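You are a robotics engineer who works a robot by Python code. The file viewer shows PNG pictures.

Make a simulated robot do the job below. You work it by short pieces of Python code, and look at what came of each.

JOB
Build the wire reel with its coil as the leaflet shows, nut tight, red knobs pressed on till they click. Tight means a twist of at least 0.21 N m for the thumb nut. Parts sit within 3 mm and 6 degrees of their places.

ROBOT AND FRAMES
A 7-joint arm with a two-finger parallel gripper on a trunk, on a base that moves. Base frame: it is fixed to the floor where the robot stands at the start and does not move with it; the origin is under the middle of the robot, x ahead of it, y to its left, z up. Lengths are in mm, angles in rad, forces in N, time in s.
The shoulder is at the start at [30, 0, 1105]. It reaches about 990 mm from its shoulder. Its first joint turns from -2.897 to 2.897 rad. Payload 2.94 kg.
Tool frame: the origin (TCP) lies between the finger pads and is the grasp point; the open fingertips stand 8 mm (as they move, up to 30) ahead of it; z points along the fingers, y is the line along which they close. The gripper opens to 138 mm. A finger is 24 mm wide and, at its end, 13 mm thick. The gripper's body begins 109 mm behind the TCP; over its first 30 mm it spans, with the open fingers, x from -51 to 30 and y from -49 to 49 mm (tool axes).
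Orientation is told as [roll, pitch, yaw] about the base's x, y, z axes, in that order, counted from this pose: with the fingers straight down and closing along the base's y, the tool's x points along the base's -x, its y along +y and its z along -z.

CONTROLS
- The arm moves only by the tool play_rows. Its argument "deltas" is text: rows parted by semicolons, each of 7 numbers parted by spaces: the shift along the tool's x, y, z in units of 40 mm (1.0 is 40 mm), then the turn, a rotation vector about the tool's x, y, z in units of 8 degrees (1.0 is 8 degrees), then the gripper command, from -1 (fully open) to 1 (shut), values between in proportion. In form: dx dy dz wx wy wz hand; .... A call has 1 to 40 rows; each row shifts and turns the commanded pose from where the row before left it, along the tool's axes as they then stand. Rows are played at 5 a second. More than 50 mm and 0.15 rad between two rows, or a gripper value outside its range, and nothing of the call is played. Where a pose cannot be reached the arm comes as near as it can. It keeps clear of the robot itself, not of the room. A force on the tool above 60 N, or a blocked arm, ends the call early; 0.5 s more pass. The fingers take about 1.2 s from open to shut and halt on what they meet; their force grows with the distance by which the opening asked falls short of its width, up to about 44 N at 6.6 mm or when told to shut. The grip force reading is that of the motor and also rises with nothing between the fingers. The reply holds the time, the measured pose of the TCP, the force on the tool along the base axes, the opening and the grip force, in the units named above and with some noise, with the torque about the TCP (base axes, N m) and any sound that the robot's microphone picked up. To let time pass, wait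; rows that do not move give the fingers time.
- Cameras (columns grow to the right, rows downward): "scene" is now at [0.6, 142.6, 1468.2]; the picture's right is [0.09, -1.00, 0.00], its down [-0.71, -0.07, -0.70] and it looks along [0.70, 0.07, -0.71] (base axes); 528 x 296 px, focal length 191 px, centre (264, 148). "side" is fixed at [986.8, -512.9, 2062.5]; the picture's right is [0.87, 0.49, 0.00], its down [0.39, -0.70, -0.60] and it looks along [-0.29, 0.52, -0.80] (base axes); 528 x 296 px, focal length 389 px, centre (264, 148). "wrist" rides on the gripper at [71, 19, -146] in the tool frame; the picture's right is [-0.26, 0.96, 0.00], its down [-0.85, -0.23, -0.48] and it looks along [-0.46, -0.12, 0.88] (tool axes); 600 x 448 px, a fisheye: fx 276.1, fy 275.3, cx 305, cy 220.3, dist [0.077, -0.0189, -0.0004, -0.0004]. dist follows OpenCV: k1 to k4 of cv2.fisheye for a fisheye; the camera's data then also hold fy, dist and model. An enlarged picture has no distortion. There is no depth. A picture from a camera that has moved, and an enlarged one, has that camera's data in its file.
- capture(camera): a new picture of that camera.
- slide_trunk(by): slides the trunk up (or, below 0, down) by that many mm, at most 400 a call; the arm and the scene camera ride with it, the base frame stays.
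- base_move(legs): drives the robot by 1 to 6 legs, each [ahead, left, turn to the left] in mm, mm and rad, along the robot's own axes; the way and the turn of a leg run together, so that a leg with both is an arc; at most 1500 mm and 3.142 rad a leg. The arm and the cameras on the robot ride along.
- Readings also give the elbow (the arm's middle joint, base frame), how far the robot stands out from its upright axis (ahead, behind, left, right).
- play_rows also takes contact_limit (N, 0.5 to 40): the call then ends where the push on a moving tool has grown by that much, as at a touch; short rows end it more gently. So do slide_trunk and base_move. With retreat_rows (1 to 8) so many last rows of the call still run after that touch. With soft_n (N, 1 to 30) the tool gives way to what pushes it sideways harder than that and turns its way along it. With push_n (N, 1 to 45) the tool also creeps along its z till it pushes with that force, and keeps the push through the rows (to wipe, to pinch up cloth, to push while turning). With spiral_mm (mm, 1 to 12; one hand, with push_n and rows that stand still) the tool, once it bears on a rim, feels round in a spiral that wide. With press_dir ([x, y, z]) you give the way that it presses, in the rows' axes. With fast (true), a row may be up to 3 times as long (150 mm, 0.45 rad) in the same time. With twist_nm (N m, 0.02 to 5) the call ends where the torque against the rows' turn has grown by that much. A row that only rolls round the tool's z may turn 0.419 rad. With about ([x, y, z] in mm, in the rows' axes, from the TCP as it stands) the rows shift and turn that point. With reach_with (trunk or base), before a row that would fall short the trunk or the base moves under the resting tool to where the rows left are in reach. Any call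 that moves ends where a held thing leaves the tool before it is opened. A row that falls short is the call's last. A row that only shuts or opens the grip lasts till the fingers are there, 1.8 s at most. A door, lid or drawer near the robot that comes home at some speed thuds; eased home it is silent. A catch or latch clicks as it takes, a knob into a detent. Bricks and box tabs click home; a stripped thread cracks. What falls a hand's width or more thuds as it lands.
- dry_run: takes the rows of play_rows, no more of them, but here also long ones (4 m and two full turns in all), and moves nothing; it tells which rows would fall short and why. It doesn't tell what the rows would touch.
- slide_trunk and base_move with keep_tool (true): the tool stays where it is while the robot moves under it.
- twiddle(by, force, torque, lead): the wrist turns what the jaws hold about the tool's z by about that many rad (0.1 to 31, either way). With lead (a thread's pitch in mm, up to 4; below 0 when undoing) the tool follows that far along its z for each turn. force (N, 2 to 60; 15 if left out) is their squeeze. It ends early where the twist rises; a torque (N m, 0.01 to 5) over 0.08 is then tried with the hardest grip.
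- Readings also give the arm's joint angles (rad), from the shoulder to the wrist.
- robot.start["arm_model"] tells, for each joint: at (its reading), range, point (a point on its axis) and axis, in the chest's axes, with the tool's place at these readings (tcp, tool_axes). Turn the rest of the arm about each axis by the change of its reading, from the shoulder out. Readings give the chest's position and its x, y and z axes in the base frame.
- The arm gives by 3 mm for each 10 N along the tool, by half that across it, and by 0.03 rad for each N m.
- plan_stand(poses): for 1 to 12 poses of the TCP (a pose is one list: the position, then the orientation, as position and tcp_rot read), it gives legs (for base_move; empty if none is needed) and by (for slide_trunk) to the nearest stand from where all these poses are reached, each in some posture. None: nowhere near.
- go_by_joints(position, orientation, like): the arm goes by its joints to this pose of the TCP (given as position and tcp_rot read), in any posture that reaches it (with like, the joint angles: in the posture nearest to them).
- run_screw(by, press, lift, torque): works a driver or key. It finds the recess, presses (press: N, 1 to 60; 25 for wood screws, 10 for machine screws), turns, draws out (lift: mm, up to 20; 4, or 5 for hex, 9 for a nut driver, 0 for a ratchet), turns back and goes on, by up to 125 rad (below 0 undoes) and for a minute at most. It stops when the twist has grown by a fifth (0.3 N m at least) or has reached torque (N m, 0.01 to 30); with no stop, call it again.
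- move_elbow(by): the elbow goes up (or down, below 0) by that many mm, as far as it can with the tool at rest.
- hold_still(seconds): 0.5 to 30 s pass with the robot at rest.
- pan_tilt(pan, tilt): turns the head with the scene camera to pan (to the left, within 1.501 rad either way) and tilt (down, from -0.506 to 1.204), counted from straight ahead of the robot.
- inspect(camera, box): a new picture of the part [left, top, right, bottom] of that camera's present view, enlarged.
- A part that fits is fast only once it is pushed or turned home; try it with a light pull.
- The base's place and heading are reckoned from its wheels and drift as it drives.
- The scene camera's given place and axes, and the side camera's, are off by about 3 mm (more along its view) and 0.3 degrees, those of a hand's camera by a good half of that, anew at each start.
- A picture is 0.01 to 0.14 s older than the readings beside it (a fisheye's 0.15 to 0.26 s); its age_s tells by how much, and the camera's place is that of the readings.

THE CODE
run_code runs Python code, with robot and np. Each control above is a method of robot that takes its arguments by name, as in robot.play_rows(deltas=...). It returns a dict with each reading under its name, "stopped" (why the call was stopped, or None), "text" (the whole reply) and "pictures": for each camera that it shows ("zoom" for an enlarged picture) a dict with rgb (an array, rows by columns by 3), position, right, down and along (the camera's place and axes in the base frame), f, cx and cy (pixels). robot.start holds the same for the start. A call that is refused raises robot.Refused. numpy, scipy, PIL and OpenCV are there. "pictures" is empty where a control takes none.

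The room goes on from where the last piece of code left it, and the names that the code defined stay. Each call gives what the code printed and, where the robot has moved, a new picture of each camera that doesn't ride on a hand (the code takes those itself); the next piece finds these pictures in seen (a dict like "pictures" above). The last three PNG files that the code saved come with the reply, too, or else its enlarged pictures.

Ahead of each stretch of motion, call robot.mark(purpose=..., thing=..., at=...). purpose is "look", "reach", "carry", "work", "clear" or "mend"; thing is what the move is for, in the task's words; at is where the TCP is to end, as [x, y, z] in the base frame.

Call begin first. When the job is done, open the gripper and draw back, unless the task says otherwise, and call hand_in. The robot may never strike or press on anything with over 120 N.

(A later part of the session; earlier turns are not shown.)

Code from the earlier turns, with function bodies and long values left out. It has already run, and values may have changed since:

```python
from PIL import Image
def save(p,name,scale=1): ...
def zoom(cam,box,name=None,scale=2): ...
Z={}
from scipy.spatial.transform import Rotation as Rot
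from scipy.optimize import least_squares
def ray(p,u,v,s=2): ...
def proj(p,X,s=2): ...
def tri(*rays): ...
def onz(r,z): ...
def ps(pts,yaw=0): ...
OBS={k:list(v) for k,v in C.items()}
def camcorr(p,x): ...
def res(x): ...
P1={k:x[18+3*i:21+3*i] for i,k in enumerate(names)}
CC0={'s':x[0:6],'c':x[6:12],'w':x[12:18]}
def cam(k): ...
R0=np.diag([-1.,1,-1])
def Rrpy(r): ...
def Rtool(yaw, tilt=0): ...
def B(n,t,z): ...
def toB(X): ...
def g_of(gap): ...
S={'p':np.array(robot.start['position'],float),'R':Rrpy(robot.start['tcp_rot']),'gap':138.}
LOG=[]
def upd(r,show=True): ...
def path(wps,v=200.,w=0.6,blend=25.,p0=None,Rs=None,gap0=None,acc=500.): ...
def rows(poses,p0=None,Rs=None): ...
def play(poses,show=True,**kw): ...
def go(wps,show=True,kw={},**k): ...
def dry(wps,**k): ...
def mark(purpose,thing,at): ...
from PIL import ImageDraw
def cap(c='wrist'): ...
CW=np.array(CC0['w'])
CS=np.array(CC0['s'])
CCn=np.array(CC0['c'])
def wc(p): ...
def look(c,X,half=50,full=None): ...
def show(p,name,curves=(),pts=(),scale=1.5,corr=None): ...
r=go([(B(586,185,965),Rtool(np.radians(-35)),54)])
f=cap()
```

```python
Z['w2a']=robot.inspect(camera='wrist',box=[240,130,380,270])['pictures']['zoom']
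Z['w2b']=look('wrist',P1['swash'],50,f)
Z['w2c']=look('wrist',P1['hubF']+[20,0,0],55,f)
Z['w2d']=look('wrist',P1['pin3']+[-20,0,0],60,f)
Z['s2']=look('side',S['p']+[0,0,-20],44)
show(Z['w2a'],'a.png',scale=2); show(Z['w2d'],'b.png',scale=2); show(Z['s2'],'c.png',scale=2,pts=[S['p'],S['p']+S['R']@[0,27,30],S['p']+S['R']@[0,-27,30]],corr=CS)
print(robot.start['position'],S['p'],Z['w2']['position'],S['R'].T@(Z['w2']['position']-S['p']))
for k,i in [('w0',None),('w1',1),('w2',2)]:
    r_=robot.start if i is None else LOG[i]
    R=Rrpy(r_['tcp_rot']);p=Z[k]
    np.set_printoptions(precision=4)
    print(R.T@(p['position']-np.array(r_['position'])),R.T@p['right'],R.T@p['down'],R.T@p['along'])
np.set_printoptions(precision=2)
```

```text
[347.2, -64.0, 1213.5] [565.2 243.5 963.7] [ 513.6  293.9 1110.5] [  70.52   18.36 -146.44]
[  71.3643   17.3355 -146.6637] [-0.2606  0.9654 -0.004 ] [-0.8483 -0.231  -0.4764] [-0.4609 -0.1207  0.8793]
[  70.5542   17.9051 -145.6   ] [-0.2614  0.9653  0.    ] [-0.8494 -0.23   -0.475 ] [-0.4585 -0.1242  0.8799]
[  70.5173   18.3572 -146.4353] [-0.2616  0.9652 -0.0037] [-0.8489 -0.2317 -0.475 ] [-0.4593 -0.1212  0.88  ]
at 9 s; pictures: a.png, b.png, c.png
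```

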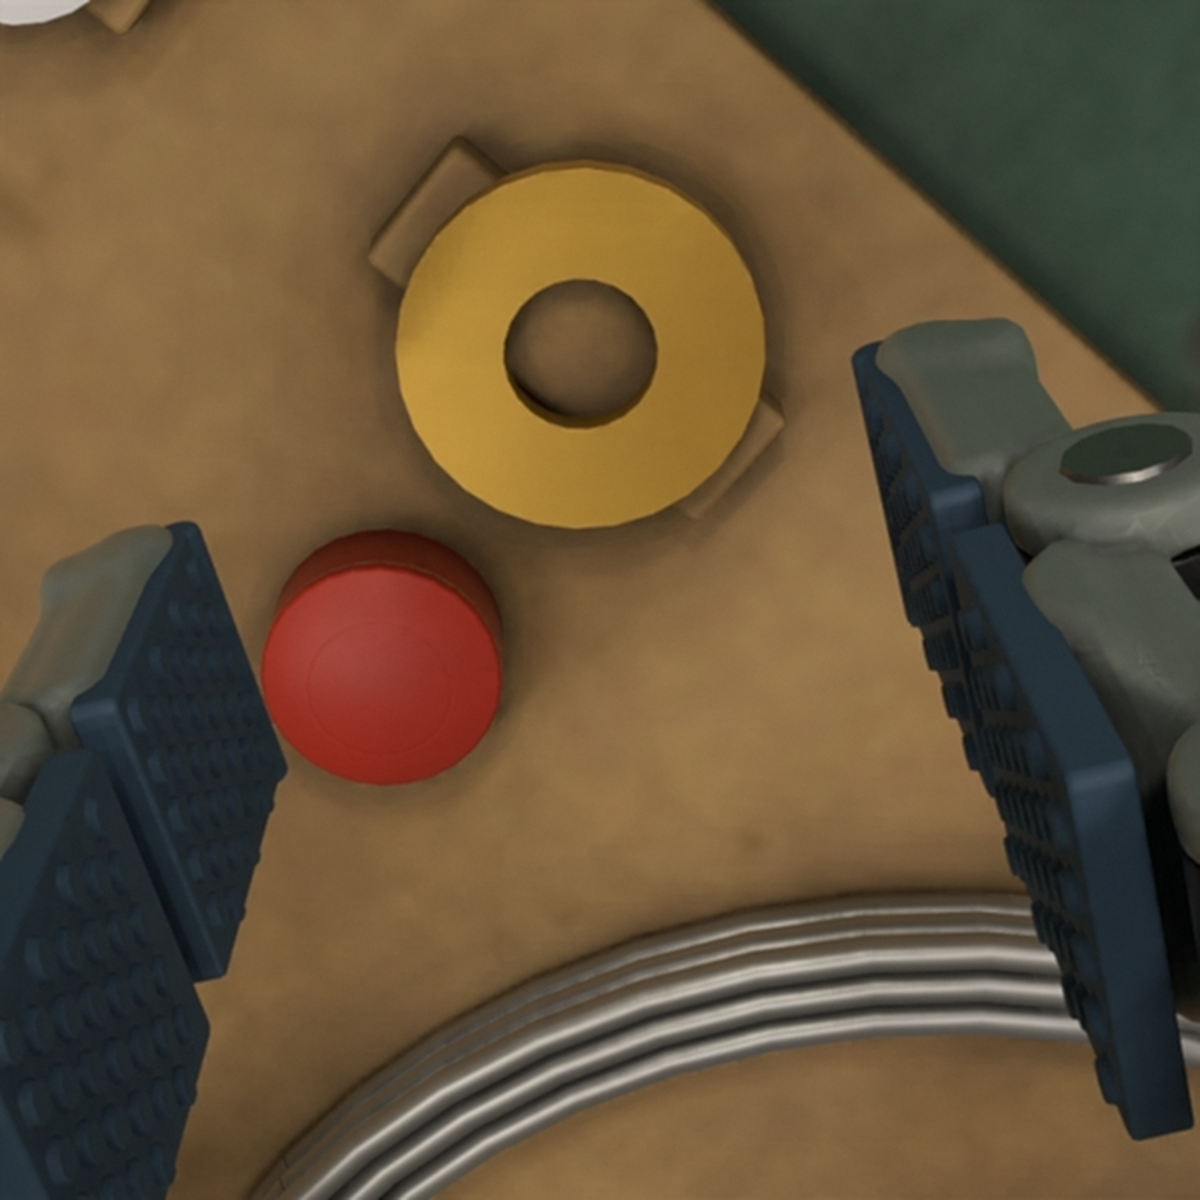

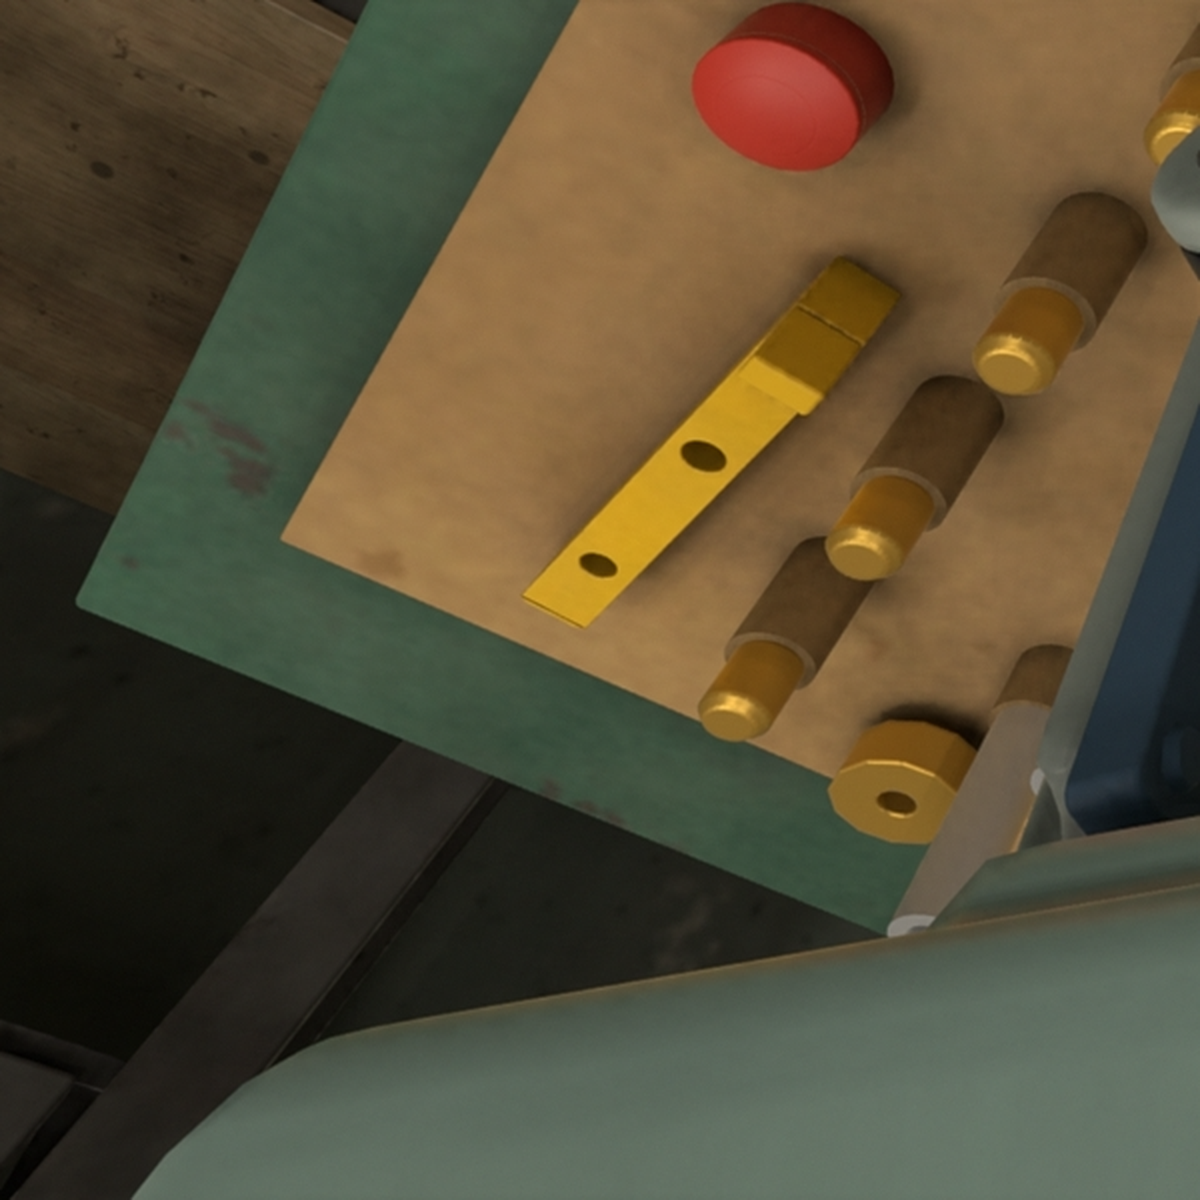

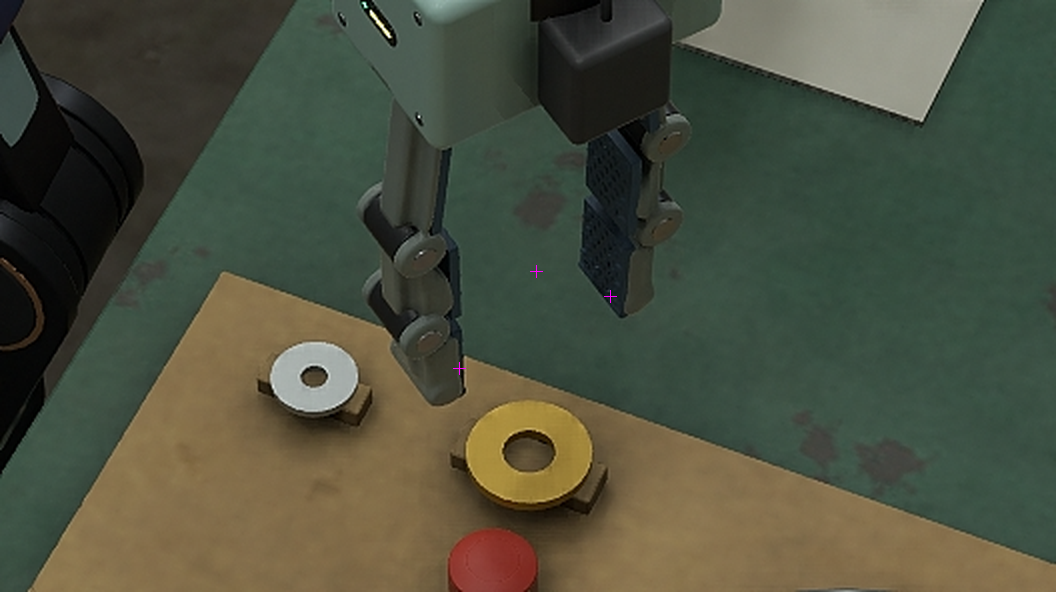

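```python
from scipy.ndimage import map_coordinates, gaussian_filter
def circ(X,r,n=72,R=None,a0=0,a1=2*np.pi):
    a=np.linspace(a0,a1,n,endpoint=False); c=np.stack([r*np.cos(a),r*np.sin(a),0*a],1)
    if R is not None: c=c@R.T
    return np.array(X)+c
def edge_search(img,uv,nrm,srch,pol=None):
    s=np.arange(-srch,srch+.01,.25)
    U=uv[:,None,:]+s[None,:,None]*nrm[:,None,:]
    prof=np.stack([map_coordinates(img[...,c],[U[...,1]-.5,U[...,0]-.5],order=1,mode='nearest') for c in range(3)],-1)
    g=np.gradient(prof,axis=1)
    m=np.linalg.norm(g,axis=-1) if pol is None else np.maximum(g@np.array(pol,float),0)
    m=m*np.exp(-.5*(s/(srch*1.2))**2)
    i=m.argmax(1); i=np.clip(i,3,len(s)-4)
    off=np.array([ (m[k,j-3:j+4]**3*s[j-3:j+4]).sum()/((m[k,j-3:j+4]**3).sum()+1e-9) for k,j in enumerate(i)])
    return uv+off[:,None]*nrm,m.max(1)
def fitc(p,X,r,srch=(6,3,2),fixr=False,arcs=None,R=None,pol=None,free='xyr'):
    img=np.stack([gaussian_filter(np.asarray(p['rgb'])[...,c].astype(float),.7) for c in range(3)],-1)
    X=np.array(X,float);Rm=np.eye(3) if R is None else R
    a=np.linspace(0,2*np.pi,120,endpoint=False)
    if arcs is not None: a=np.concatenate([np.radians(np.arange(u,v,3.)) for u,v in arcs])
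    e=np.stack([np.cos(a),np.sin(a),0*a],1)@Rm.T; e2=np.stack([np.cos(a+.01),np.sin(a+.01),0*a],1)@Rm.T
    for sr in srch:
        uv=proj(p,X+r*e,1);tg=proj(p,X+r*e2,1)-uv;tg/=np.linalg.norm(tg,axis=1)[:,None];nr=np.stack([tg[:,1],-tg[:,0]],1)
        nr*=np.sign(((uv-proj(p,X,1))*nr).sum(1))[:,None]
        E,m=edge_search(img,uv,nr,sr,pol)
        ok=(m>.15*np.median(m))&(E[:,0]>2)&(E[:,1]>2)&(E[:,0]<img.shape[1]-2)&(E[:,1]<img.shape[0]-2)
        def un(x):
            if free=='xyr': return X+Rm@[x[0],x[1],0],r+x[2]
            if free=='xy': return X+Rm@[x[0],x[1],0],r
            if free=='xyz': return X+Rm@x,r
        def f(x):
            Xn,rn=un(x); return np.r_[((proj(p,Xn+rn*e,1)-E)*nr).sum(1)[ok],1e-3*x]
        s=least_squares(f,np.zeros(3),loss='soft_l1',f_scale=.3);X,r=un(s.x)
    return X,r,float(np.median(abs(s.fun[:-3])))
Rb0={'swash':4.3,'bwash':8.2,'hub':8.2,'hubL':3.4,'hubR':3.4,'hubF':3.4,'hubB':3.4,'nut':4,'aDo':4.1,'aDi':3.5,'a1i':3.5,'a2i':3.5,'a3i':3.5,'a1o':4.1,'a2o':4.1,'a3o':4.1}
P1['hubB']=P1['hubL']+P1['hubR']-P1['hubF']; P1['stud']=B(835,488,961); P1['collar']=B(835,488,887)
OBS['hubB']=[('s_hub',671,298)];OBS['stud']=[('s_base',547,105),('w1d',649,752)];OBS['collar']=[('s_base',506,257),('w1d',494,521)]
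for k,o in {'swash':[('w1a',504,239)],'bwash':[('w1a',644,630),('w2a',581,353)],'pin1':[('w1b',933,552)],'pin2':[('w1b',681,620),('w2d',1011,368)],'pin3':[('w1b',435,683),('w2d',861,558)],'pin4':[('w1b',196,745),('w2d',731,720)],
 'aDo':[('w1b',302,532),('w2d',703,456)],'aDi':[('w1b',120,561),('w2d',598,565)],'nut':[('w1b',204,883),('w2d',897,802)],'post4':[('w1b',249,1011)],
 'hub':[('w1c',658,573)],'hubF':[('w1c',608,311)],'hubL':[('w1c',884,433)],'hubR':[('w1c',486,520)],'hubB':[('w1c',754,633)]}.items(): OBS[k]+=o
for k in ['kA','kB','kC','kD','trayFL']: OBS.pop(k,None)
STAND={k:0 for k in Z}; 
for k in Z:
    if k[:2] in('w1','w2'): STAND[k]=1
DO={0:np.zeros(3),1:np.array([0,-3.5,0.])}
PIV=B(700,200,0)
def odo(p,d):
    # pose of a robot-borne camera in the start frame: true = Rz(d2)(p-PIV)+PIV+d
    q=dict(p);Rz=Rot.from_euler('z',d[2]).as_matrix()
    q['position']=Rz@(p['position']-PIV)+PIV+[d[0],d[1],0]
    for a in('right','down','along'): q[a]=Rz@p[a]
    return q
def camw(k,cc=None,do=None):
    cc=cc or {'s':CS,'c':CCn,'w':CW};do=do or DO
    q=camcorr(Z[k],cc[k[0]])
    return q if k[0]=='s' else odo(q,do[STAND.get(k,0)])
def refine(k,key,uv=None,r=None,**kw):
    q=camw(key); X=P1[k] if uv is None else onz(ray(q,*uv),P1[k][2])
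    X,rr,e=fitc(q,X,r or Rb0[k],**kw); return (key,*proj(q,X)[0]),rr,e
OBS['swash'].append(('w2b',*proj(camw('w2b'),P1['swash'])[0]))
for k in ['hubF','hubR']: OBS[k].append(('w2c',*proj(camw('w2c'),P1[k])[0]))
for k in OBS:
    if k in Rb0:
        for i,(a,u,v) in enumerate(OBS[k]):
            big={'swash':14.,'bwash':20.,'hub':16.}.get(k) if a[0]!='c' else None
            o,rr,e=refine(k,a,(u,v),srch=(10,6,3,2) if a in('w2b','w2c') else (3,2,1.5))
            print(k,a,np.round([o[1]-u,o[2]-v,rr,e],2)); 
            if a in('w2b','w2c') or np.hypot(o[1]-u,o[2]-v)<3: OBS[k][i]=o
show(camw('w2c'),'a.png',curves=[circ(onz(ray(camw('w2c'),*OBS[k][-1][1:]),P1[k][2]),3.4) for k in['hubF','hubR']],scale=2)
show(camw('w2b'),'b.png',curves=[circ(onz(ray(camw('w2b'),*OBS[k][-1][1:]),P1[k][2]),4.3) for k in['swash']],scale=1.5)
```

```text
swash s_wash [ 0.48 -0.03  4.26  0.09]
swash c_wash [-0.15  0.07  4.23  0.05]
swash w1a [-0.31  0.63  4.28  0.04]
swash w2b [-17.55  -6.87   3.78   0.67]
bwash s_wash [-0.31  0.98  8.25  0.07]
bwash c_wash [0.21 0.48 8.24 0.06]
bwash w1a [-0.56  1.2   8.25  0.03]
bwash w2a [-0.35  2.15  8.21  0.06]
hub s_hub [0.78 1.15 8.17 0.08]
hub c_hub [1.   1.61 8.13 0.05]
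hub w0b [0.54 0.27 8.14 0.03]
hub w1c [0.49 1.38 8.23 0.03]
hubL s_hub [0.8  0.73 3.74 0.07]
hubL c_hub [0.84 0.94 3.47 0.05]
hubL w0b [0.36 1.29 3.47 0.04]
hubL w1c [0.08 0.95 3.57 0.04]
hubR s_hub [0.87 0.62 3.66 0.08]
hubR c_hub [0.79 0.27 3.42 0.06]
hubR w0b [0.03 1.39 3.46 0.06]
hubR w1c [0.03 1.03 3.58 0.04]
hubR w2c [21.39  1.43  3.59  0.06]
hubF s_hub [0.64 0.55 3.63 0.05]
hubF c_hub [0.51 0.28 3.48 0.05]
hubF w0b [0.9  1.13 3.49 0.05]
hubF w1c [-0.13  0.27  3.6   0.04]
hubF w2c [24.29  2.25  3.62  0.04]
nut s_nut [0.44 1.01 4.5  0.12]
nut c_nut [0.43 1.18 4.11 0.09]
nut w0a [-0.09  0.35  4.22  0.09]
nut w1b [0.54 0.38 4.17 0.11]
nut w2d [-0.12  0.84  4.08  0.11]
aDo s_nut [0.86 1.56 4.24 0.08]
aDo c_nut [0.4  1.23 4.17 0.04]
aDo w0a [0.82 0.84 4.18 0.05]
aDo w1b [0.56 0.68 4.2  0.04]
aDo w2d [0.69 0.48 4.16 0.03]
aDi s_nut [0.37 0.79 3.59 0.07]
aDi c_nut [0.99 0.26 3.57 0.04]
aDi w0a [0.86 0.65 3.59 0.03]
aDi w1b [-0.18  0.33  3.59  0.06]
aDi w2d [0.37 0.39 3.53 0.06]
a1i s_arms [ 0.87 -0.04  3.62  0.07]
a1i c_arms [-0.03  0.79  3.5   0.09]
a1i w0a [0.1  1.31 3.54 0.04]
a1o s_arms [0.37 1.44 4.24 0.07]
a1o c_arms [0.42 0.76 4.15 0.05]
a1o w0a [-0.04  1.1   4.15  0.05]
a2i s_arms [0.84 0.75 3.62 0.07]
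a2i c_arms [0.98 0.39 3.44 0.05]
a2i w0a [-0.01  0.53  3.53  0.06]
a2o s_arms [1.31 0.51 4.24 0.08]
a2o c_arms [0.17 0.43 4.11 0.05]
a2o w0a [0.82 1.22 4.14 0.05]
a3i s_arms [0.25 0.76 3.58 0.06]
a3i c_arms [0.72 0.63 3.47 0.06]
a3o s_arms [0.46 0.71 4.23 0.08]
a3o c_arms [0.22 0.66 4.1  0.04]
hubB s_hub [0.92 0.73 3.63 0.08]
hubB w1c [0.12 0.99 3.63 0.06]
at 9 s; pictures: a.png, b.png
```

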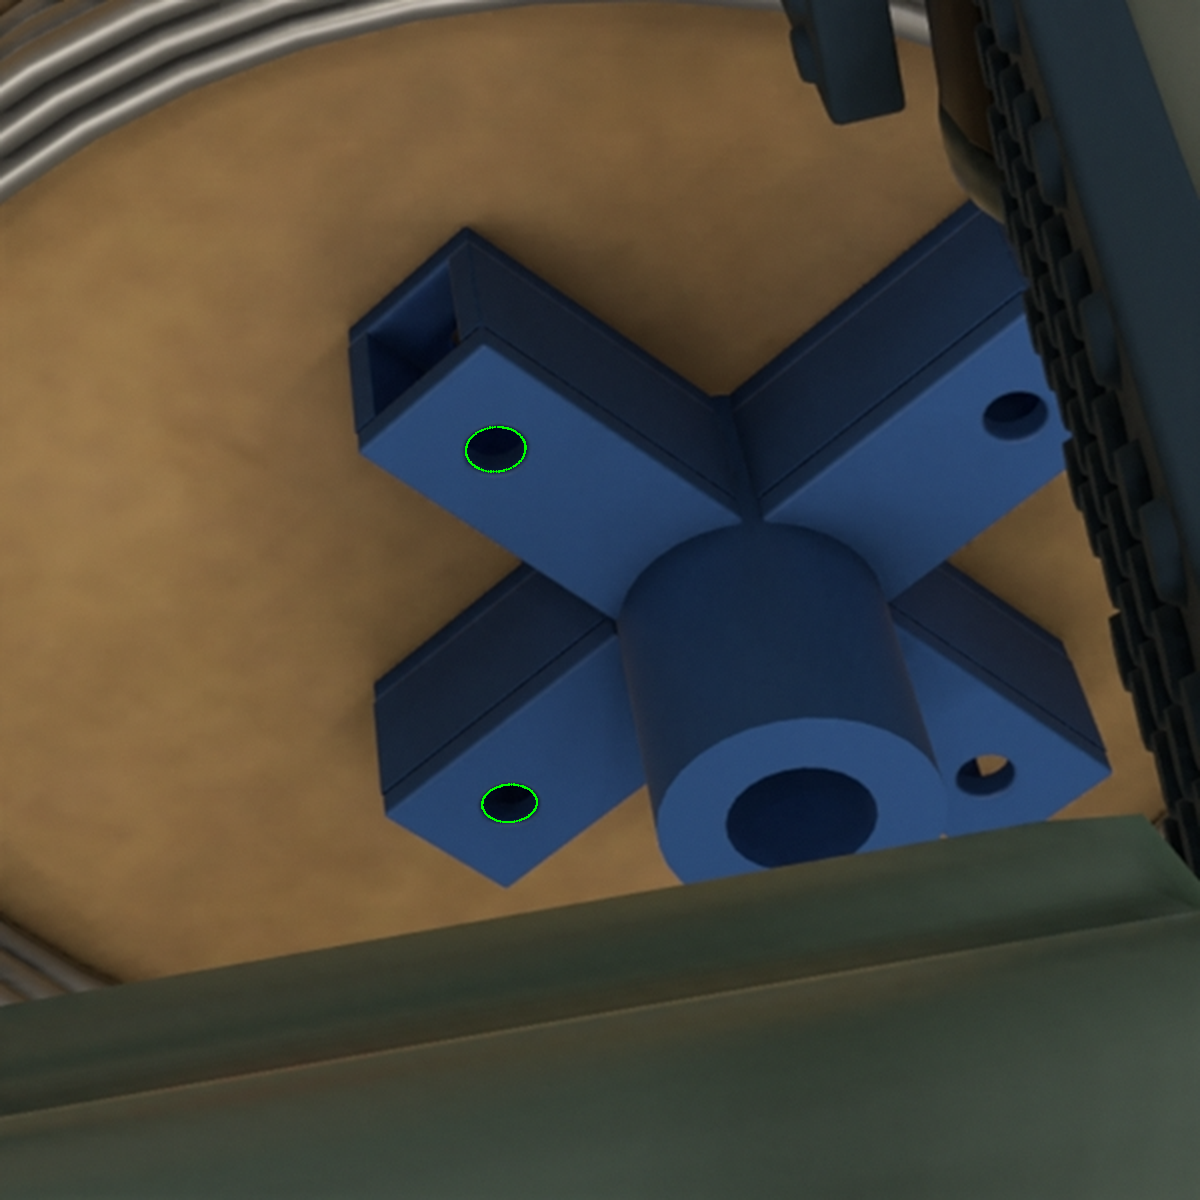

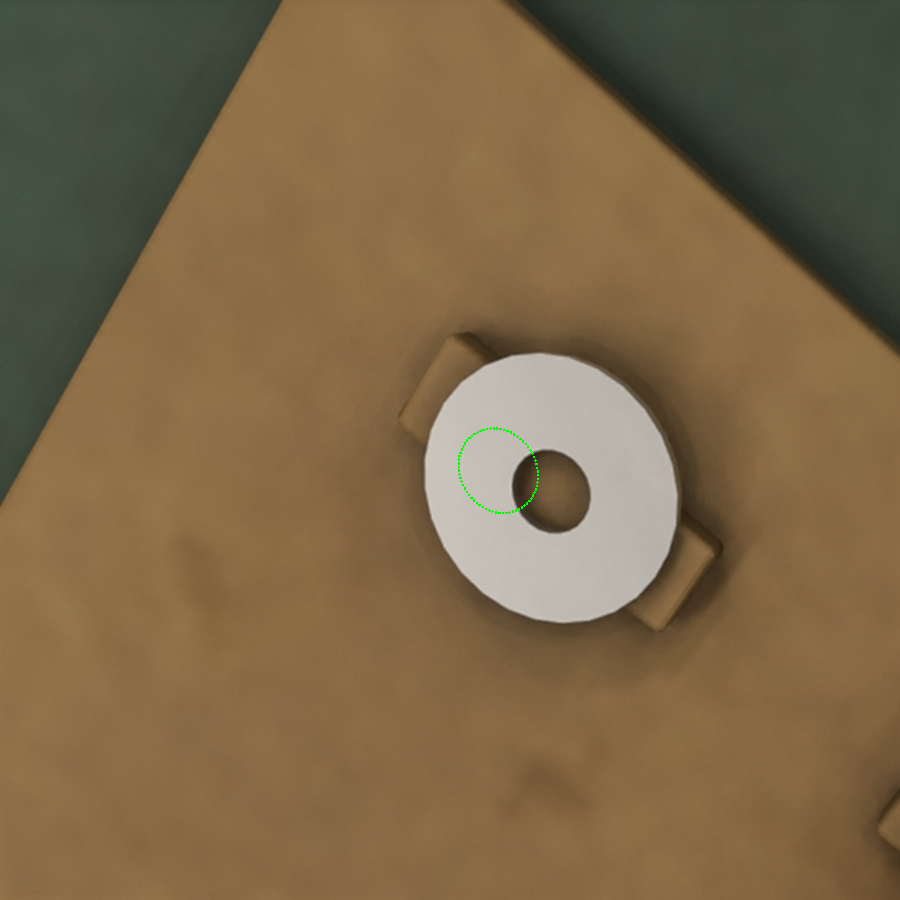

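```python
OBS['swash'][-1]=refine('swash','w2b',(552/.75,491/.75),srch=(3,2))[0]
OBS['hubL'].append(refine('hubL','w2c',(1015,415),srch=(3,2))[0])
OBS['hubB'].append(refine('hubB','w2c',(986,774),srch=(3,2))[0])
OBS['hub'].append(refine('hub','w2c',(802,820),srch=(3,2))[0])
for k in OBS:
    if k not in Rb0: OBS[k]=[(a,u+.45,v+.8) for a,u,v in OBS[k]]
DIST=[('hubL','hubR',84.),('hubF','hubB',84.),('pin1','pin4',180.),('post1','post4',180.)]
def BA(usedist=False,verbose=True):
    global CS,CCn,CW
    names=list(OBS); st=sorted(set(DO)-{0}); n0=18+3*len(st)
    keys=sorted({a for k in names for a,_,_ in OBS[k]})
    idx={a:[(i,u,v,(1. if k in Rb0 else 2.)) for i,k in enumerate(names) for b,u,v in OBS[k] if b==a] for a in keys}
    idx={a:np.array(v) for a,v in idx.items()}
    def un(x):
        cc={'s':x[0:6],'c':x[6:12],'w':x[12:18]};do={0:np.zeros(3)}
        for j,s in enumerate(st): do[s]=x[18+3*j:21+3*j]
        return cc,do,x[n0:].reshape(-1,3)
    def res(x):
        cc,do,X=un(x);out=[]
        for a in keys:
            I=idx[a];out.append(((proj(camw(a,cc,do),X[I[:,0].astype(int)])-I[:,1:3])/I[:,3:4]/.6).ravel())
        for k,s in [('s',1),('c',1),('w',.55)]:
            out+=[cc[k][:3]/(s*np.array([2,2,4.])),cc[k][3:]/(s*0.0035)]
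        if usedist: out.append([(np.linalg.norm(X[names.index(a)]-X[names.index(b)])-d)/.05 for a,b,d in DIST])
        return np.concatenate(out)
    x0=np.r_[CS,CCn,CW,np.concatenate([DO[s] for s in st]),np.concatenate([P1[k] for k in names])]
    sol=least_squares(res,x0,x_scale=np.r_[np.tile([1,1,1,.001,.001,.001],3),np.tile([1,1,.001],len(st)),np.ones(3*len(names))],loss='soft_l1',f_scale=2)
    cc,do,X=un(sol.x);CS,CCn,CW=cc['s'].copy(),cc['c'].copy(),cc['w'].copy();DO.update(do)
    for k,xx in zip(names,X):P1[k]=xx.copy()
    sd=np.sqrt(np.diag(np.linalg.inv(sol.jac.T@sol.jac)))
    print('rms',np.sqrt(np.mean(sol.fun**2)))
    for i,k in enumerate('scw'): print(k,cc[k][:3],np.degrees(cc[k][3:]),'sd',sd[6*i:6*i+3],np.degrees(sd[6*i+3:6*i+6]))
    for j,s in enumerate(st): print('stand',s,DO[s][:2],np.degrees(DO[s][2]),sd[18+3*j:20+3*j])
    for a in keys:
        I=idx[a];e=proj(camw(a),X[I[:,0].astype(int)])-I[:,1:3];print(a,len(I),np.round(e.mean(0),1),np.round(abs(e).max(),1),end=' | ')
    print()
    if verbose:
        for i,k in enumerate(names): print(k,toB(P1[k]),sd[n0+3*i:n0+3*i+3])
    print([round(float(np.linalg.norm(P1[a]-P1[b])),2) for a,b,d in DIST])
BA()
```

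```text
rms 0.5939737704953806
s [-0.37 -2.98 -6.22] [-0.15  0.16 -0.11] sd [1.58 1.95 1.76] [0.07 0.07 0.08]
c [0.52 3.36 3.84] [0.16 0.12 0.05] sd [0.97 1.58 1.56] [0.06 0.08 0.07]
w [0.82 1.93 4.35] [ 0.06 -0.07 -0.1 ] sd [0.44 0.99 1.77] [0.04 0.05 0.08]
stand 1 [-0.64 -0.63] -0.055513622406883956 [0.6  0.24]
c_arms 6 [-0. -0.] 0.2 | c_hub 4 [ 0.1 -0.1] 0.4 | c_nut 11 [0.4 0.4] 2.5 | c_wash 2 [-0.2  0.1] 0.3 | s_arms 6 [ 0.  -0.1] 0.1 | s_base 2 [-0.3  0.4] 0.5 | s_hub 5 [ 0.1 -0.2] 0.3 | s_nut 5 [-0.2 -0. ] 0.6 | s_pins 6 [-0.1  0.4] 0.8 | s_wash 2 [0.2 0.2] 0.4 | w0a 14 [0.4 0.4] 2.4 | w0b 5 [-0.  -0.3] 0.5 | w1a 2 [0.7 0.1] 1.1 | w1b 8 [ 0.  -0.7] 2.2 | w1c 5 [-0.3  0.2] 0.7 | w1d 2 [0.2 0.1] 0.3 | w2a 1 [-0.2  0.1] 0.2 | w2b 1 [-0.5  0.2] 0.5 | w2c 5 [ 0.1 -0.1] 0.3 | w2d 6 [0.2 0.3] 1.0 | 
swash [517.18 182.16 868.6 ] [0.83 0.54 2.  ]
bwash [592.26 182.03 869.91] [0.85 0.62 2.01]
hub [754.02  94.32 908.79] [0.8  0.82 1.99]
hubL [754.08 136.3  879.96] [0.86 0.81 2.01]
hubR [753.9   52.21 880.33] [0.74 0.82 1.99]
hubF [711.97  94.32 880.03] [0.78 0.76 2.  ]
pin1 [561.81  46.88 895.57] [0.69 0.6  2.01]
pin2 [561.95 -13.1  895.85] [0.59 0.6  1.98]
pin3 [561.87 -73.25 896.27] [0.52 0.6  1.97]
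pin4 [ 561.71 -133.24  896.51] [0.45 0.61 1.97]
post1 [614.87  47.12 926.14] [0.73 0.67 2.01]
post2 [614.92 -13.26 926.32] [0.65 0.67 2.  ]
post3 [614.82 -73.29 926.51] [0.58 0.67 1.99]
post4 [ 614.65 -133.27  926.95] [0.48 0.67 1.97]
nut [ 603.36 -175.47  874.42] [0.41 0.64 1.97]
aDo [ 527.96 -100.4   872.81] [0.46 0.54 1.97]
aDi [ 523.4  -144.2   873.01] [0.41 0.54 1.96]
a1i [697.8  -84.55 873.13] [0.56 0.76 1.99]
a1o [ 697.74 -128.62  873.3 ] [0.51 0.76 1.99]
a2i [745.86 -84.62 873.19] [0.59 0.82 2.  ]
a2o [ 745.75 -128.66  873.37] [0.54 0.82 1.99]
a3i [793.89 -84.7  873.24] [0.61 0.89 2.01]
a3o [ 793.85 -128.71  873.42] [0.57 0.89 2.01]
hubB [796.01  94.16 880.23] [0.82 0.87 2.  ]
stud [843.06 483.47 962.17] [1.42 1.   2.11]
collar [843.53 483.84 886.85] [1.41 1.   2.15]
[84.09, 84.04, 180.13, 180.4]
at 9 s; pictures: none, as the robot has not moved
```

```python
CT=[]
def addCT(r,p):
    R=Rrpy(r['tcp_rot']); CT.append(np.r_[R.T@(p['position']-np.array(r['position'])),Rot.from_matrix(R.T@np.stack([p['right'],p['down'],p['along']],1)).as_rotvec()])
addCT(robot.start,Z['w0']);addCT(LOG[1],Z['w1']);addCT(LOG[2],Z['w2'])
print(list(S['r']['pictures']))
def toolpose(p):
    m=np.mean(CT+[np.r_[71,19,-146,np.mean(CT,0)[3:]]]*2,0);Rc=np.stack([p['right'],p['down'],p['along']],1);U,_,Vt=np.linalg.svd(Rc);Rc=U@Vt
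    R=Rc@Rot.from_rotvec(m[3:]).as_matrix().T
    return p['position']-R@m[:3],R
def intool(p):
    o,R=toolpose(p);q=wc(p);q['position']=R.T@(q['position']-o)
    for a in('right','down','along'): q[a]=R.T@q[a]
    return q
def ony(r,y): o,d=r; return o+d*(y-o[1])/d[1]
q=intool(Z['w2a']);print(q['position'])
for nm,uv,y in [('L tip +x',(196,525),-27.5),('L tip -x',(287,770),-27.5),('L rear +x',(115,700),-27.5),('L rear -x',(224,975),-27.5),('R tip',(853,357),27.5)]:
    print(nm,ony(ray(q,*uv),y),'at z=30',onz(ray(q,*uv),30),'z=28',onz(ray(q,*uv),28))
q=intool(Z['w1b'])
for nm,uv in [('L tip +x',(947,678)),('L tip -x',(1083,938)),('rear+x',(742,928))]: print(nm,ony(ray(q,*uv),-69.4))
q=intool(Z['w1c']);print(ony(ray(q,194,214),-69.4))
# sizes
for key in ['w2a','w1a','s_wash']:
    print(key,'bwash',fitc(camw(key),P1['bwash'],20)[1:],)
for key in ['w2b','w1a','s_wash']: print(key,'swash',fitc(camw(key),P1['swash'],14)[1:])
print('hub',fitc(camw('w1c'),P1['hub'],16)[1:],fitc(camw('s_hub'),P1['hub'],16)[1:])
c=P1['collar']
print('collar',fitc(camw('s_base'),c,20),fitc(camw('w1d'),c,20))
cv=[circ(c,20),circ(c,7.8),circ(c-[0,0,18],20),circ(c-[0,0,18],90),circ(c-[0,0,32],90),circ(c+[0,0,54],7.8),circ(P1['stud'],4)]
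show(camw('s_base'),'a.png',cv,scale=2);show(camw('w1d'),'b.png',cv,scale=2)
w=P1['bwash'];h=P1['hub']
cv=[circ(w,20),circ(w-[0,0,4],20),circ(P1['swash'],14),circ(P1['swash']-[0,0,3],14)]
show(camw('s2'),'c.png',cv,scale=2)
```

```text
[]
[  67.04   18.13 -143.23]
L tip +x [  8.49 -27.5   26.82] at z=30 [  7.4  -28.35  30.  ] z=28 [  8.09 -27.82  28.  ]
L tip -x [-14.76 -27.5   26.97] at z=30 [-16.22 -28.31  30.  ] z=28 [-15.26 -27.78  28.  ]
L rear +x [ 10.11 -27.5   -8.1 ] at z=30 [ -5.94 -40.36  30.  ] z=28 [ -5.1  -39.69  28.  ]
L rear -x [-12.24 -27.5   -8.5 ] at z=30 [-34.9  -40.54  30.  ] z=28 [-33.72 -39.86  28.  ]
R tip [ 0.61 27.5  49.48] at z=30 [ 7.33 26.55 30.  ] z=28 [ 8.02 26.46 28.  ]
L tip +x [  8.12 -69.4    7.17]
L tip -x [-15.2  -69.4    7.15]
rear+x [  8.88 -69.4  -25.99]
[-15.09 -69.4    7.02]
w2a bwash (np.float64(19.976771149304373), 0.1434963102941234)
w1a bwash (np.float64(20.03644016775207), 0.06242023233583218)
s_wash bwash (np.float64(19.969473092665822), 0.09170259376180995)
w2b swash (np.float64(13.991774511825826), 0.10131418490586239)
w1a swash (np.float64(14.059606533435224), 0.043271114926606624)
s_wash swash (np.float64(14.0191918081705), 0.08875451795367781)
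hub (np.float64(15.989682140417091), 0.04757515589726568) (np.float64(15.976314662522867), 0.06908396157661725)
collar (array([790.41, 566.79, 886.85]), np.float64(22.00472222226216), 0.11237689575184324) (array([790.67, 566.11, 886.85]), np.float64(22.02080569110201), 0.0712653232582416)
at 9 s; pictures: a.png, b.png, c.png
```

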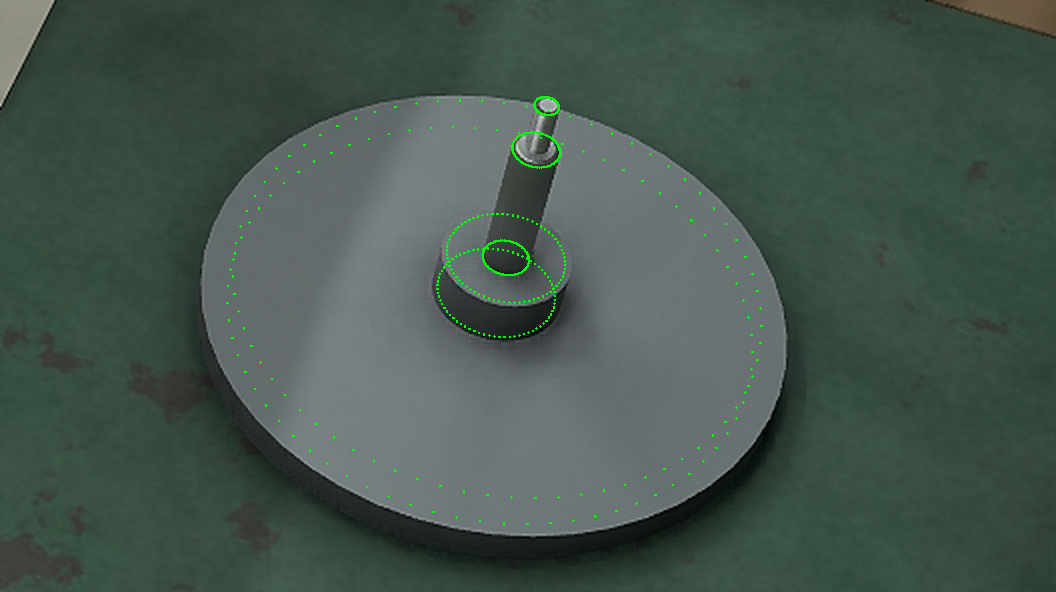

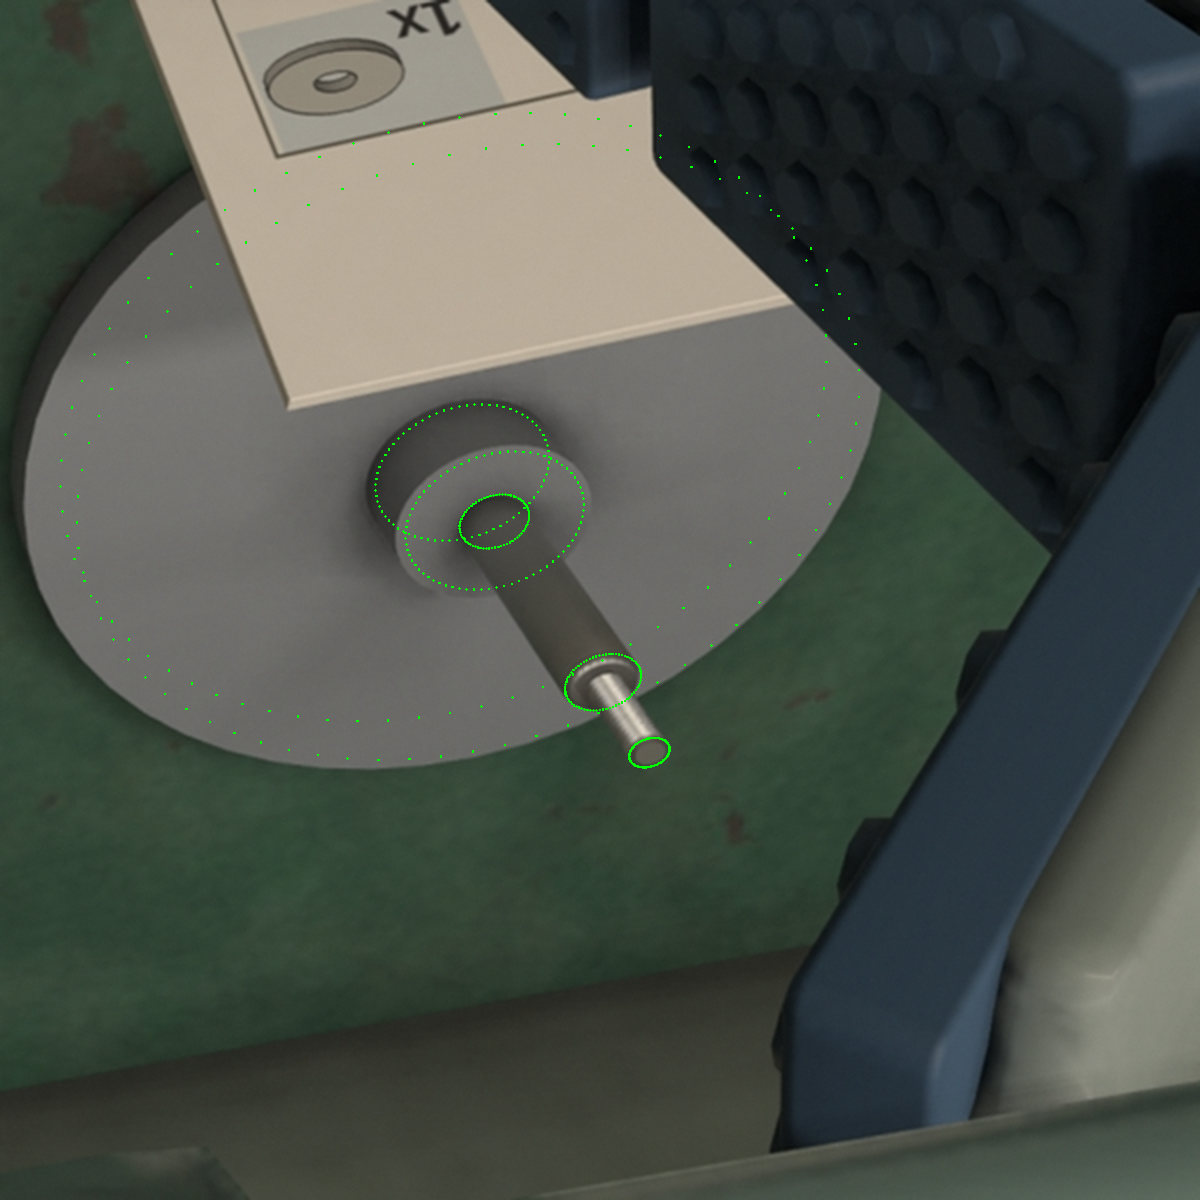

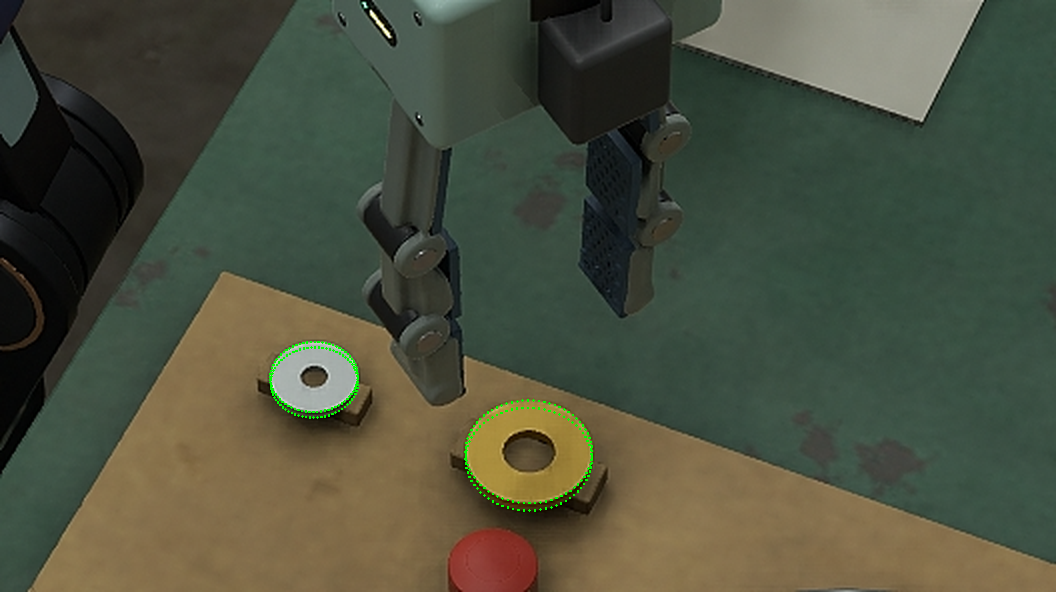

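```python
CTm=np.r_[71,18.6,-146.2,np.mean(CT,0)[3:]]
def toolpose(p):
    Rc=np.stack([p['right'],p['down'],p['along']],1);U,_,Vt=np.linalg.svd(Rc);Rc=U@Vt
    R=Rc@Rot.from_rotvec(CTm[3:]).as_matrix().T
    return p['position']-R@CTm[:3],R
def intool(p,cw=None):
    o,R=toolpose(p);q=camcorr(p,CW if cw is None else cw);q['position']=R.T@(q['position']-o)
    for a in('right','down','along'): q[a]=R.T@q[a]
    return q
FING=[('w1b',(947,678),1,-68.9,'o'),('w1b',(1083,938),-1,-68.9,'o'),('w2a',(196,525),1,-27,'m'),('w2a',(287,770),-1,-27,'m'),('w2a',(853,357),1,27,'m')]
VIEW=lambda k:k.rstrip('abcdefgh') if k[0]=='w' else None
VN={}
def camw(k,cc=None,do=None,vn=None):
    cc=cc or {'s':CS,'c':CCn,'w':CW};do=do or DO;vn=VN if vn is None else vn
    q=camcorr(Z[k],cc[k[0]]+vn.get(VIEW(k),0))
    return q if k[0]=='s' else odo(q,do[STAND.get(k,0)])
OBS['collar']=[(a,*proj(camw(a),fitc(camw(a),P1['collar'],22)[0])[0]) for a in['s_base','w1d']];Rb0['collar']=22
def BA(verbose=True,sp=.25,sr=.0004):
    global CS,CCn,CW
    names=list(OBS); st=sorted(set(DO)-{0})
    keys=sorted({a for k in names for a,_,_ in OBS[k]}); views=sorted({VIEW(a) for a in keys}-{None})
    n1=18+3*len(st);n2=n1+6*len(views);n0=n2+3
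    idx={a:np.array([(i,u,v,(1. if k in Rb0 else 2.5)) for i,k in enumerate(names) for b,u,v in OBS[k] if b==a]) for a in keys}
    def un(x):
        cc={'s':x[0:6],'c':x[6:12],'w':x[12:18]};do={0:np.zeros(3)}
        for j,s in enumerate(st): do[s]=x[18+3*j:21+3*j]
        return cc,do,{v:x[n1+6*j:n1+6*j+6] for j,v in enumerate(views)},x[n2:n0],x[n0:].reshape(-1,3)
    def res(x):
        cc,do,vn,fg,X=un(x);out=[]
        for a in keys:
            I=idx[a];out.append(((proj(camw(a,cc,do,vn),X[I[:,0].astype(int)])-I[:,1:3])/I[:,3:4]/.4).ravel())
        for k,s in [('s',1),('c',1),('w',.55)]:
            out+=[cc[k][:3]/(s*np.array([2,2,4.])),cc[k][3:]/(s*0.0035)]
        for v in views: out+=[vn[v][:3]/sp,vn[v][3:]/sr]
        for a,uv,sx,y,t in FING:
            out.append((proj(intool(Z[a],cc['w']),[sx*fg[0],y+np.sign(y)*fg[1],8 if t=='o' else fg[2]])[0]-uv)/3.)
        out.append([(fg[0]-11.6)/.4,(fg[1]-.3)/.4])
        out.append([(np.linalg.norm(X[names.index(a)]-X[names.index(b)])-d)/.08 for a,b,d in DIST])
        flat=[X[names.index(k)][2] for k in['a1i','a1o','a2i','a2o','a3i','a3o','aDi','aDo']];out.append((flat-np.mean(flat))/.1)
        flat=[X[names.index(k)][2] for k in['hubL','hubR','hubF','hubB']];out.append((flat-np.mean(flat))/.1)
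        flat=[X[names.index('pin%d'%k)][2] for k in(1,2,3,4)];out.append((flat-np.mean(flat))/.1)
        out.append((X[names.index('stud')]-X[names.index('collar')])[:2]/.05)
        return np.concatenate(out)
    x0=np.r_[CS,CCn,CW,np.concatenate([DO[s] for s in st]),np.concatenate([VN.get(v,np.zeros(6)) for v in views]),11.6,.3,29,np.concatenate([P1[k] for k in names])]
    sol=least_squares(res,x0,x_scale=np.r_[np.tile([1,1,1,.001,.001,.001],3),np.tile([1,1,.001],len(st)),np.tile([1,1,1,.001,.001,.001],len(views)),1,1,1,np.ones(3*len(names))],loss='soft_l1',f_scale=2,max_nfev=25)
    cc,do,vn,fg,X=un(sol.x.copy());CS,CCn,CW=cc['s'],cc['c'],cc['w'];DO.update(do);VN.update(vn)
    for k,xx in zip(names,X):P1[k]=xx.copy()
    sd=np.sqrt(np.diag(np.linalg.inv(sol.jac.T@sol.jac)))
    print('rms',np.sqrt(np.mean(sol.fun**2)),'finger',fg,'cam in tool',intool(Z['w0'])['position'])
    for i,k in enumerate('scw'): print(k,cc[k][:3],np.degrees(cc[k][3:]),'sd',sd[6*i:6*i+3],np.degrees(sd[6*i+3:6*i+6]))
    for j,s in enumerate(st): print('stand',s,DO[s][:2],np.degrees(DO[s][2]),sd[18+3*j:20+3*j])
    for v in views: print(v,VN[v][:3],VN[v][3:]*1000,end=' | ')
    print()
    for a in keys:
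        I=idx[a];e=proj(camw(a),X[I[:,0].astype(int)])-I[:,1:3];print(a,len(I),np.round(e.mean(0),1),np.round(abs(e).max(),1),end=' | ')
    print()
    for i,k in enumerate(names):
        if verbose is True or k in verbose: print(k,toB(P1[k]),sd[n0+3*i:n0+3*i+3])
BA()
```

```text
rms 0.696139927265742 finger [11.63  0.03 28.27] cam in tool [  70.09   18.27 -142.69]
s [-0.86 -1.21 -2.85] [-0.01  0.03 -0.13] sd [1.29 1.37 0.91] [0.05 0.06 0.07]
c [1.29 5.94 2.45] [ 0.09 -0.01  0.1 ] sd [0.78 0.69 0.95] [0.04 0.07 0.06]
w [-0.09 -0.82  3.55] [ 0.22  0.02 -0.11] sd [0.2  0.22 0.85] [0.04 0.05 0.07]
stand 1 [-1.93 -1.68] -0.022816737487008777 [0.7  0.56]
w0 [ 0.03 -0.01  0.1 ] [ 0.2  -0.37 -0.17] | w1 [0.53 0.18 0.12] [-1.07  0.89  0.7 ] | w2 [-0.74  0.11 -0.1 ] [ 0.52 -0.26 -0.66] | 
c_arms 6 [-0.  0.] 0.2 | c_hub 4 [ 0.1 -0.1] 0.2 | c_nut 11 [0.5 0.3] 1.9 | c_wash 2 [-0.1  0.1] 0.2 | s_arms 6 [-0.  0.] 0.1 | s_base 2 [0.2 0.2] 0.6 | s_hub 5 [ 0.1 -0.1] 0.4 | s_nut 5 [-0.  0.] 0.7 | s_pins 6 [-0.1  0.2] 0.5 | s_wash 2 [0.2 0. ] 0.3 | w0a 14 [0.5 0.3] 2.7 | w0b 5 [-0.1 -0.2] 0.4 | w1a 2 [ 0.3 -0.1] 0.5 | w1b 8 [ 0.  -0.5] 1.8 | w1c 5 [-0.2  0.1] 0.4 | w1d 2 [0.1 0. ] 0.2 | w2a 1 [0.1 0.2] 0.2 | w2b 1 [-0.3  0.1] 0.3 | w2c 5 [ 0.1 -0.1] 0.2 | w2d 6 [0.1 0.1] 1.1 | 
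swash [512.52 183.   868.39] [0.79 0.55 0.83]
bwash [587.52 182.96 869.47] [0.81 0.6  0.83]
hub [749.36  95.47 907.73] [0.76 0.73 0.8 ]
hubL [749.31 137.48 879.05] [0.8  0.74 0.81]
hubR [749.27  53.48 879.15] [0.73 0.74 0.8 ]
hubF [707.28  95.5  879.08] [0.76 0.7  0.8 ]
pin1 [557.3   48.01 895.05] [0.69 0.56 0.8 ]
pin2 [557.57 -11.89 895.05] [0.64 0.56 0.8 ]
pin3 [557.61 -72.05 895.11] [0.6  0.57 0.8 ]
pin4 [ 557.53 -131.99  895.12] [0.57 0.57 0.79]
post1 [610.45  48.12 925.27] [0.71 0.59 0.83]
post2 [610.6  -12.09 925.23] [0.67 0.6  0.83]
post3 [610.58 -72.05 925.26] [0.63 0.61 0.83]
post4 [ 610.41 -131.9   925.59] [0.59 0.6  0.8 ]
nut [ 599.16 -174.04  872.93] [0.57 0.6  0.81]
aDo [523.73 -99.11 871.72] [0.57 0.53 0.8 ]
aDi [ 519.24 -142.89  871.76] [0.56 0.54 0.8 ]
a1i [693.38 -83.13 871.75] [0.63 0.69 0.8 ]
a1o [ 693.39 -127.15  871.77] [0.61 0.69 0.8 ]
a2i [741.38 -83.15 871.73] [0.65 0.74 0.8 ]
a2o [ 741.35 -127.15  871.76] [0.63 0.74 0.8 ]
a3i [789.4  -83.18 871.74] [0.67 0.8  0.8 ]
a3o [ 789.42 -127.13  871.76] [0.65 0.8  0.8 ]
hubB [791.29  95.44 879.11] [0.77 0.79 0.8 ]
stud [838.16 484.2  961.75] [1.21 0.87 0.89]
collar [838.16 484.2  887.17] [1.21 0.87 0.9 ]
at 9 s; pictures: none, as the robot has not moved
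```

```python
def sync(p):
    S['p'],S['R']=toolpose(p); print('cam-pose B',toB(S['p']),'rpy',np.round(Rot.from_matrix(S['R']@R0.T).as_euler('xyz'),4).tolist())
def cur(X,st):
    # start-frame point -> reckoned frame of stand st
    d=DO[st];Rz=Rot.from_euler('z',d[2]).as_matrix();return (Rz.T@(np.array(X)-PIV-[d[0],d[1],0]).T).T+PIV
ST=1
sync(Z['w2a'])
X,r_,e=fitc(wc(Z['w2a']),cur(P1['bwash'],1),8.25,free='xy');print(toB(X),r_,e)
X2,r_,e=fitc(wc(Z['w2a']),X,20,free='xyz');print(toB(X2),r_,e)
tgt=np.array([X[0],X[1],869.5-5.5+29.2]);Rg=Rtool(np.radians(-35))
mark('reach','brass washer',tgt)
go([(tgt,Rg,52)],v=120)
f=cap();sync(f);z=robot.inspect(camera='wrist',box=[240,130,380,270])['pictures']['zoom'];Z['w3a']=z
X3,r_,e=fitc(wc(z),X,8.25);print(toB(X3),r_,e,'in tool',S['R'].T@(X3-S['p']))
show(z,'a.png',[circ(X3,8.25)],scale=2,corr=CW)
show(look('side',X3,44),'b.png',scale=2)
```

```text
cam-pose B [587.18 184.94 963.89] rpy [-0.0018, 0.0062, -0.5104]
[590.26 184.91 869.47] 8.25 0.21554649620272423
[590.42 184.72 868.73] 20 0.12315547174453766
t=10.5 B [590.09 185.25 893.7 ] rot [0.001, -0.008, -0.508] F [0.43 1.26 0.4 ] T [-0.02 -0.02 -0.03] gap 51.9 0.0 | stop: None
    ["joints allow a turn about the tool's z of: [3.665, -4.189]"]
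cam-pose B [590.7  185.09 894.95] rpy [-0.0023, -0.0071, -0.5101]
[589.81 185.07 869.47] 8.370454821765172 0.08274605423120236 in tool [ 0.9  -0.47 25.48]
at 11 s; pictures: scene, side, a.png, b.png
```

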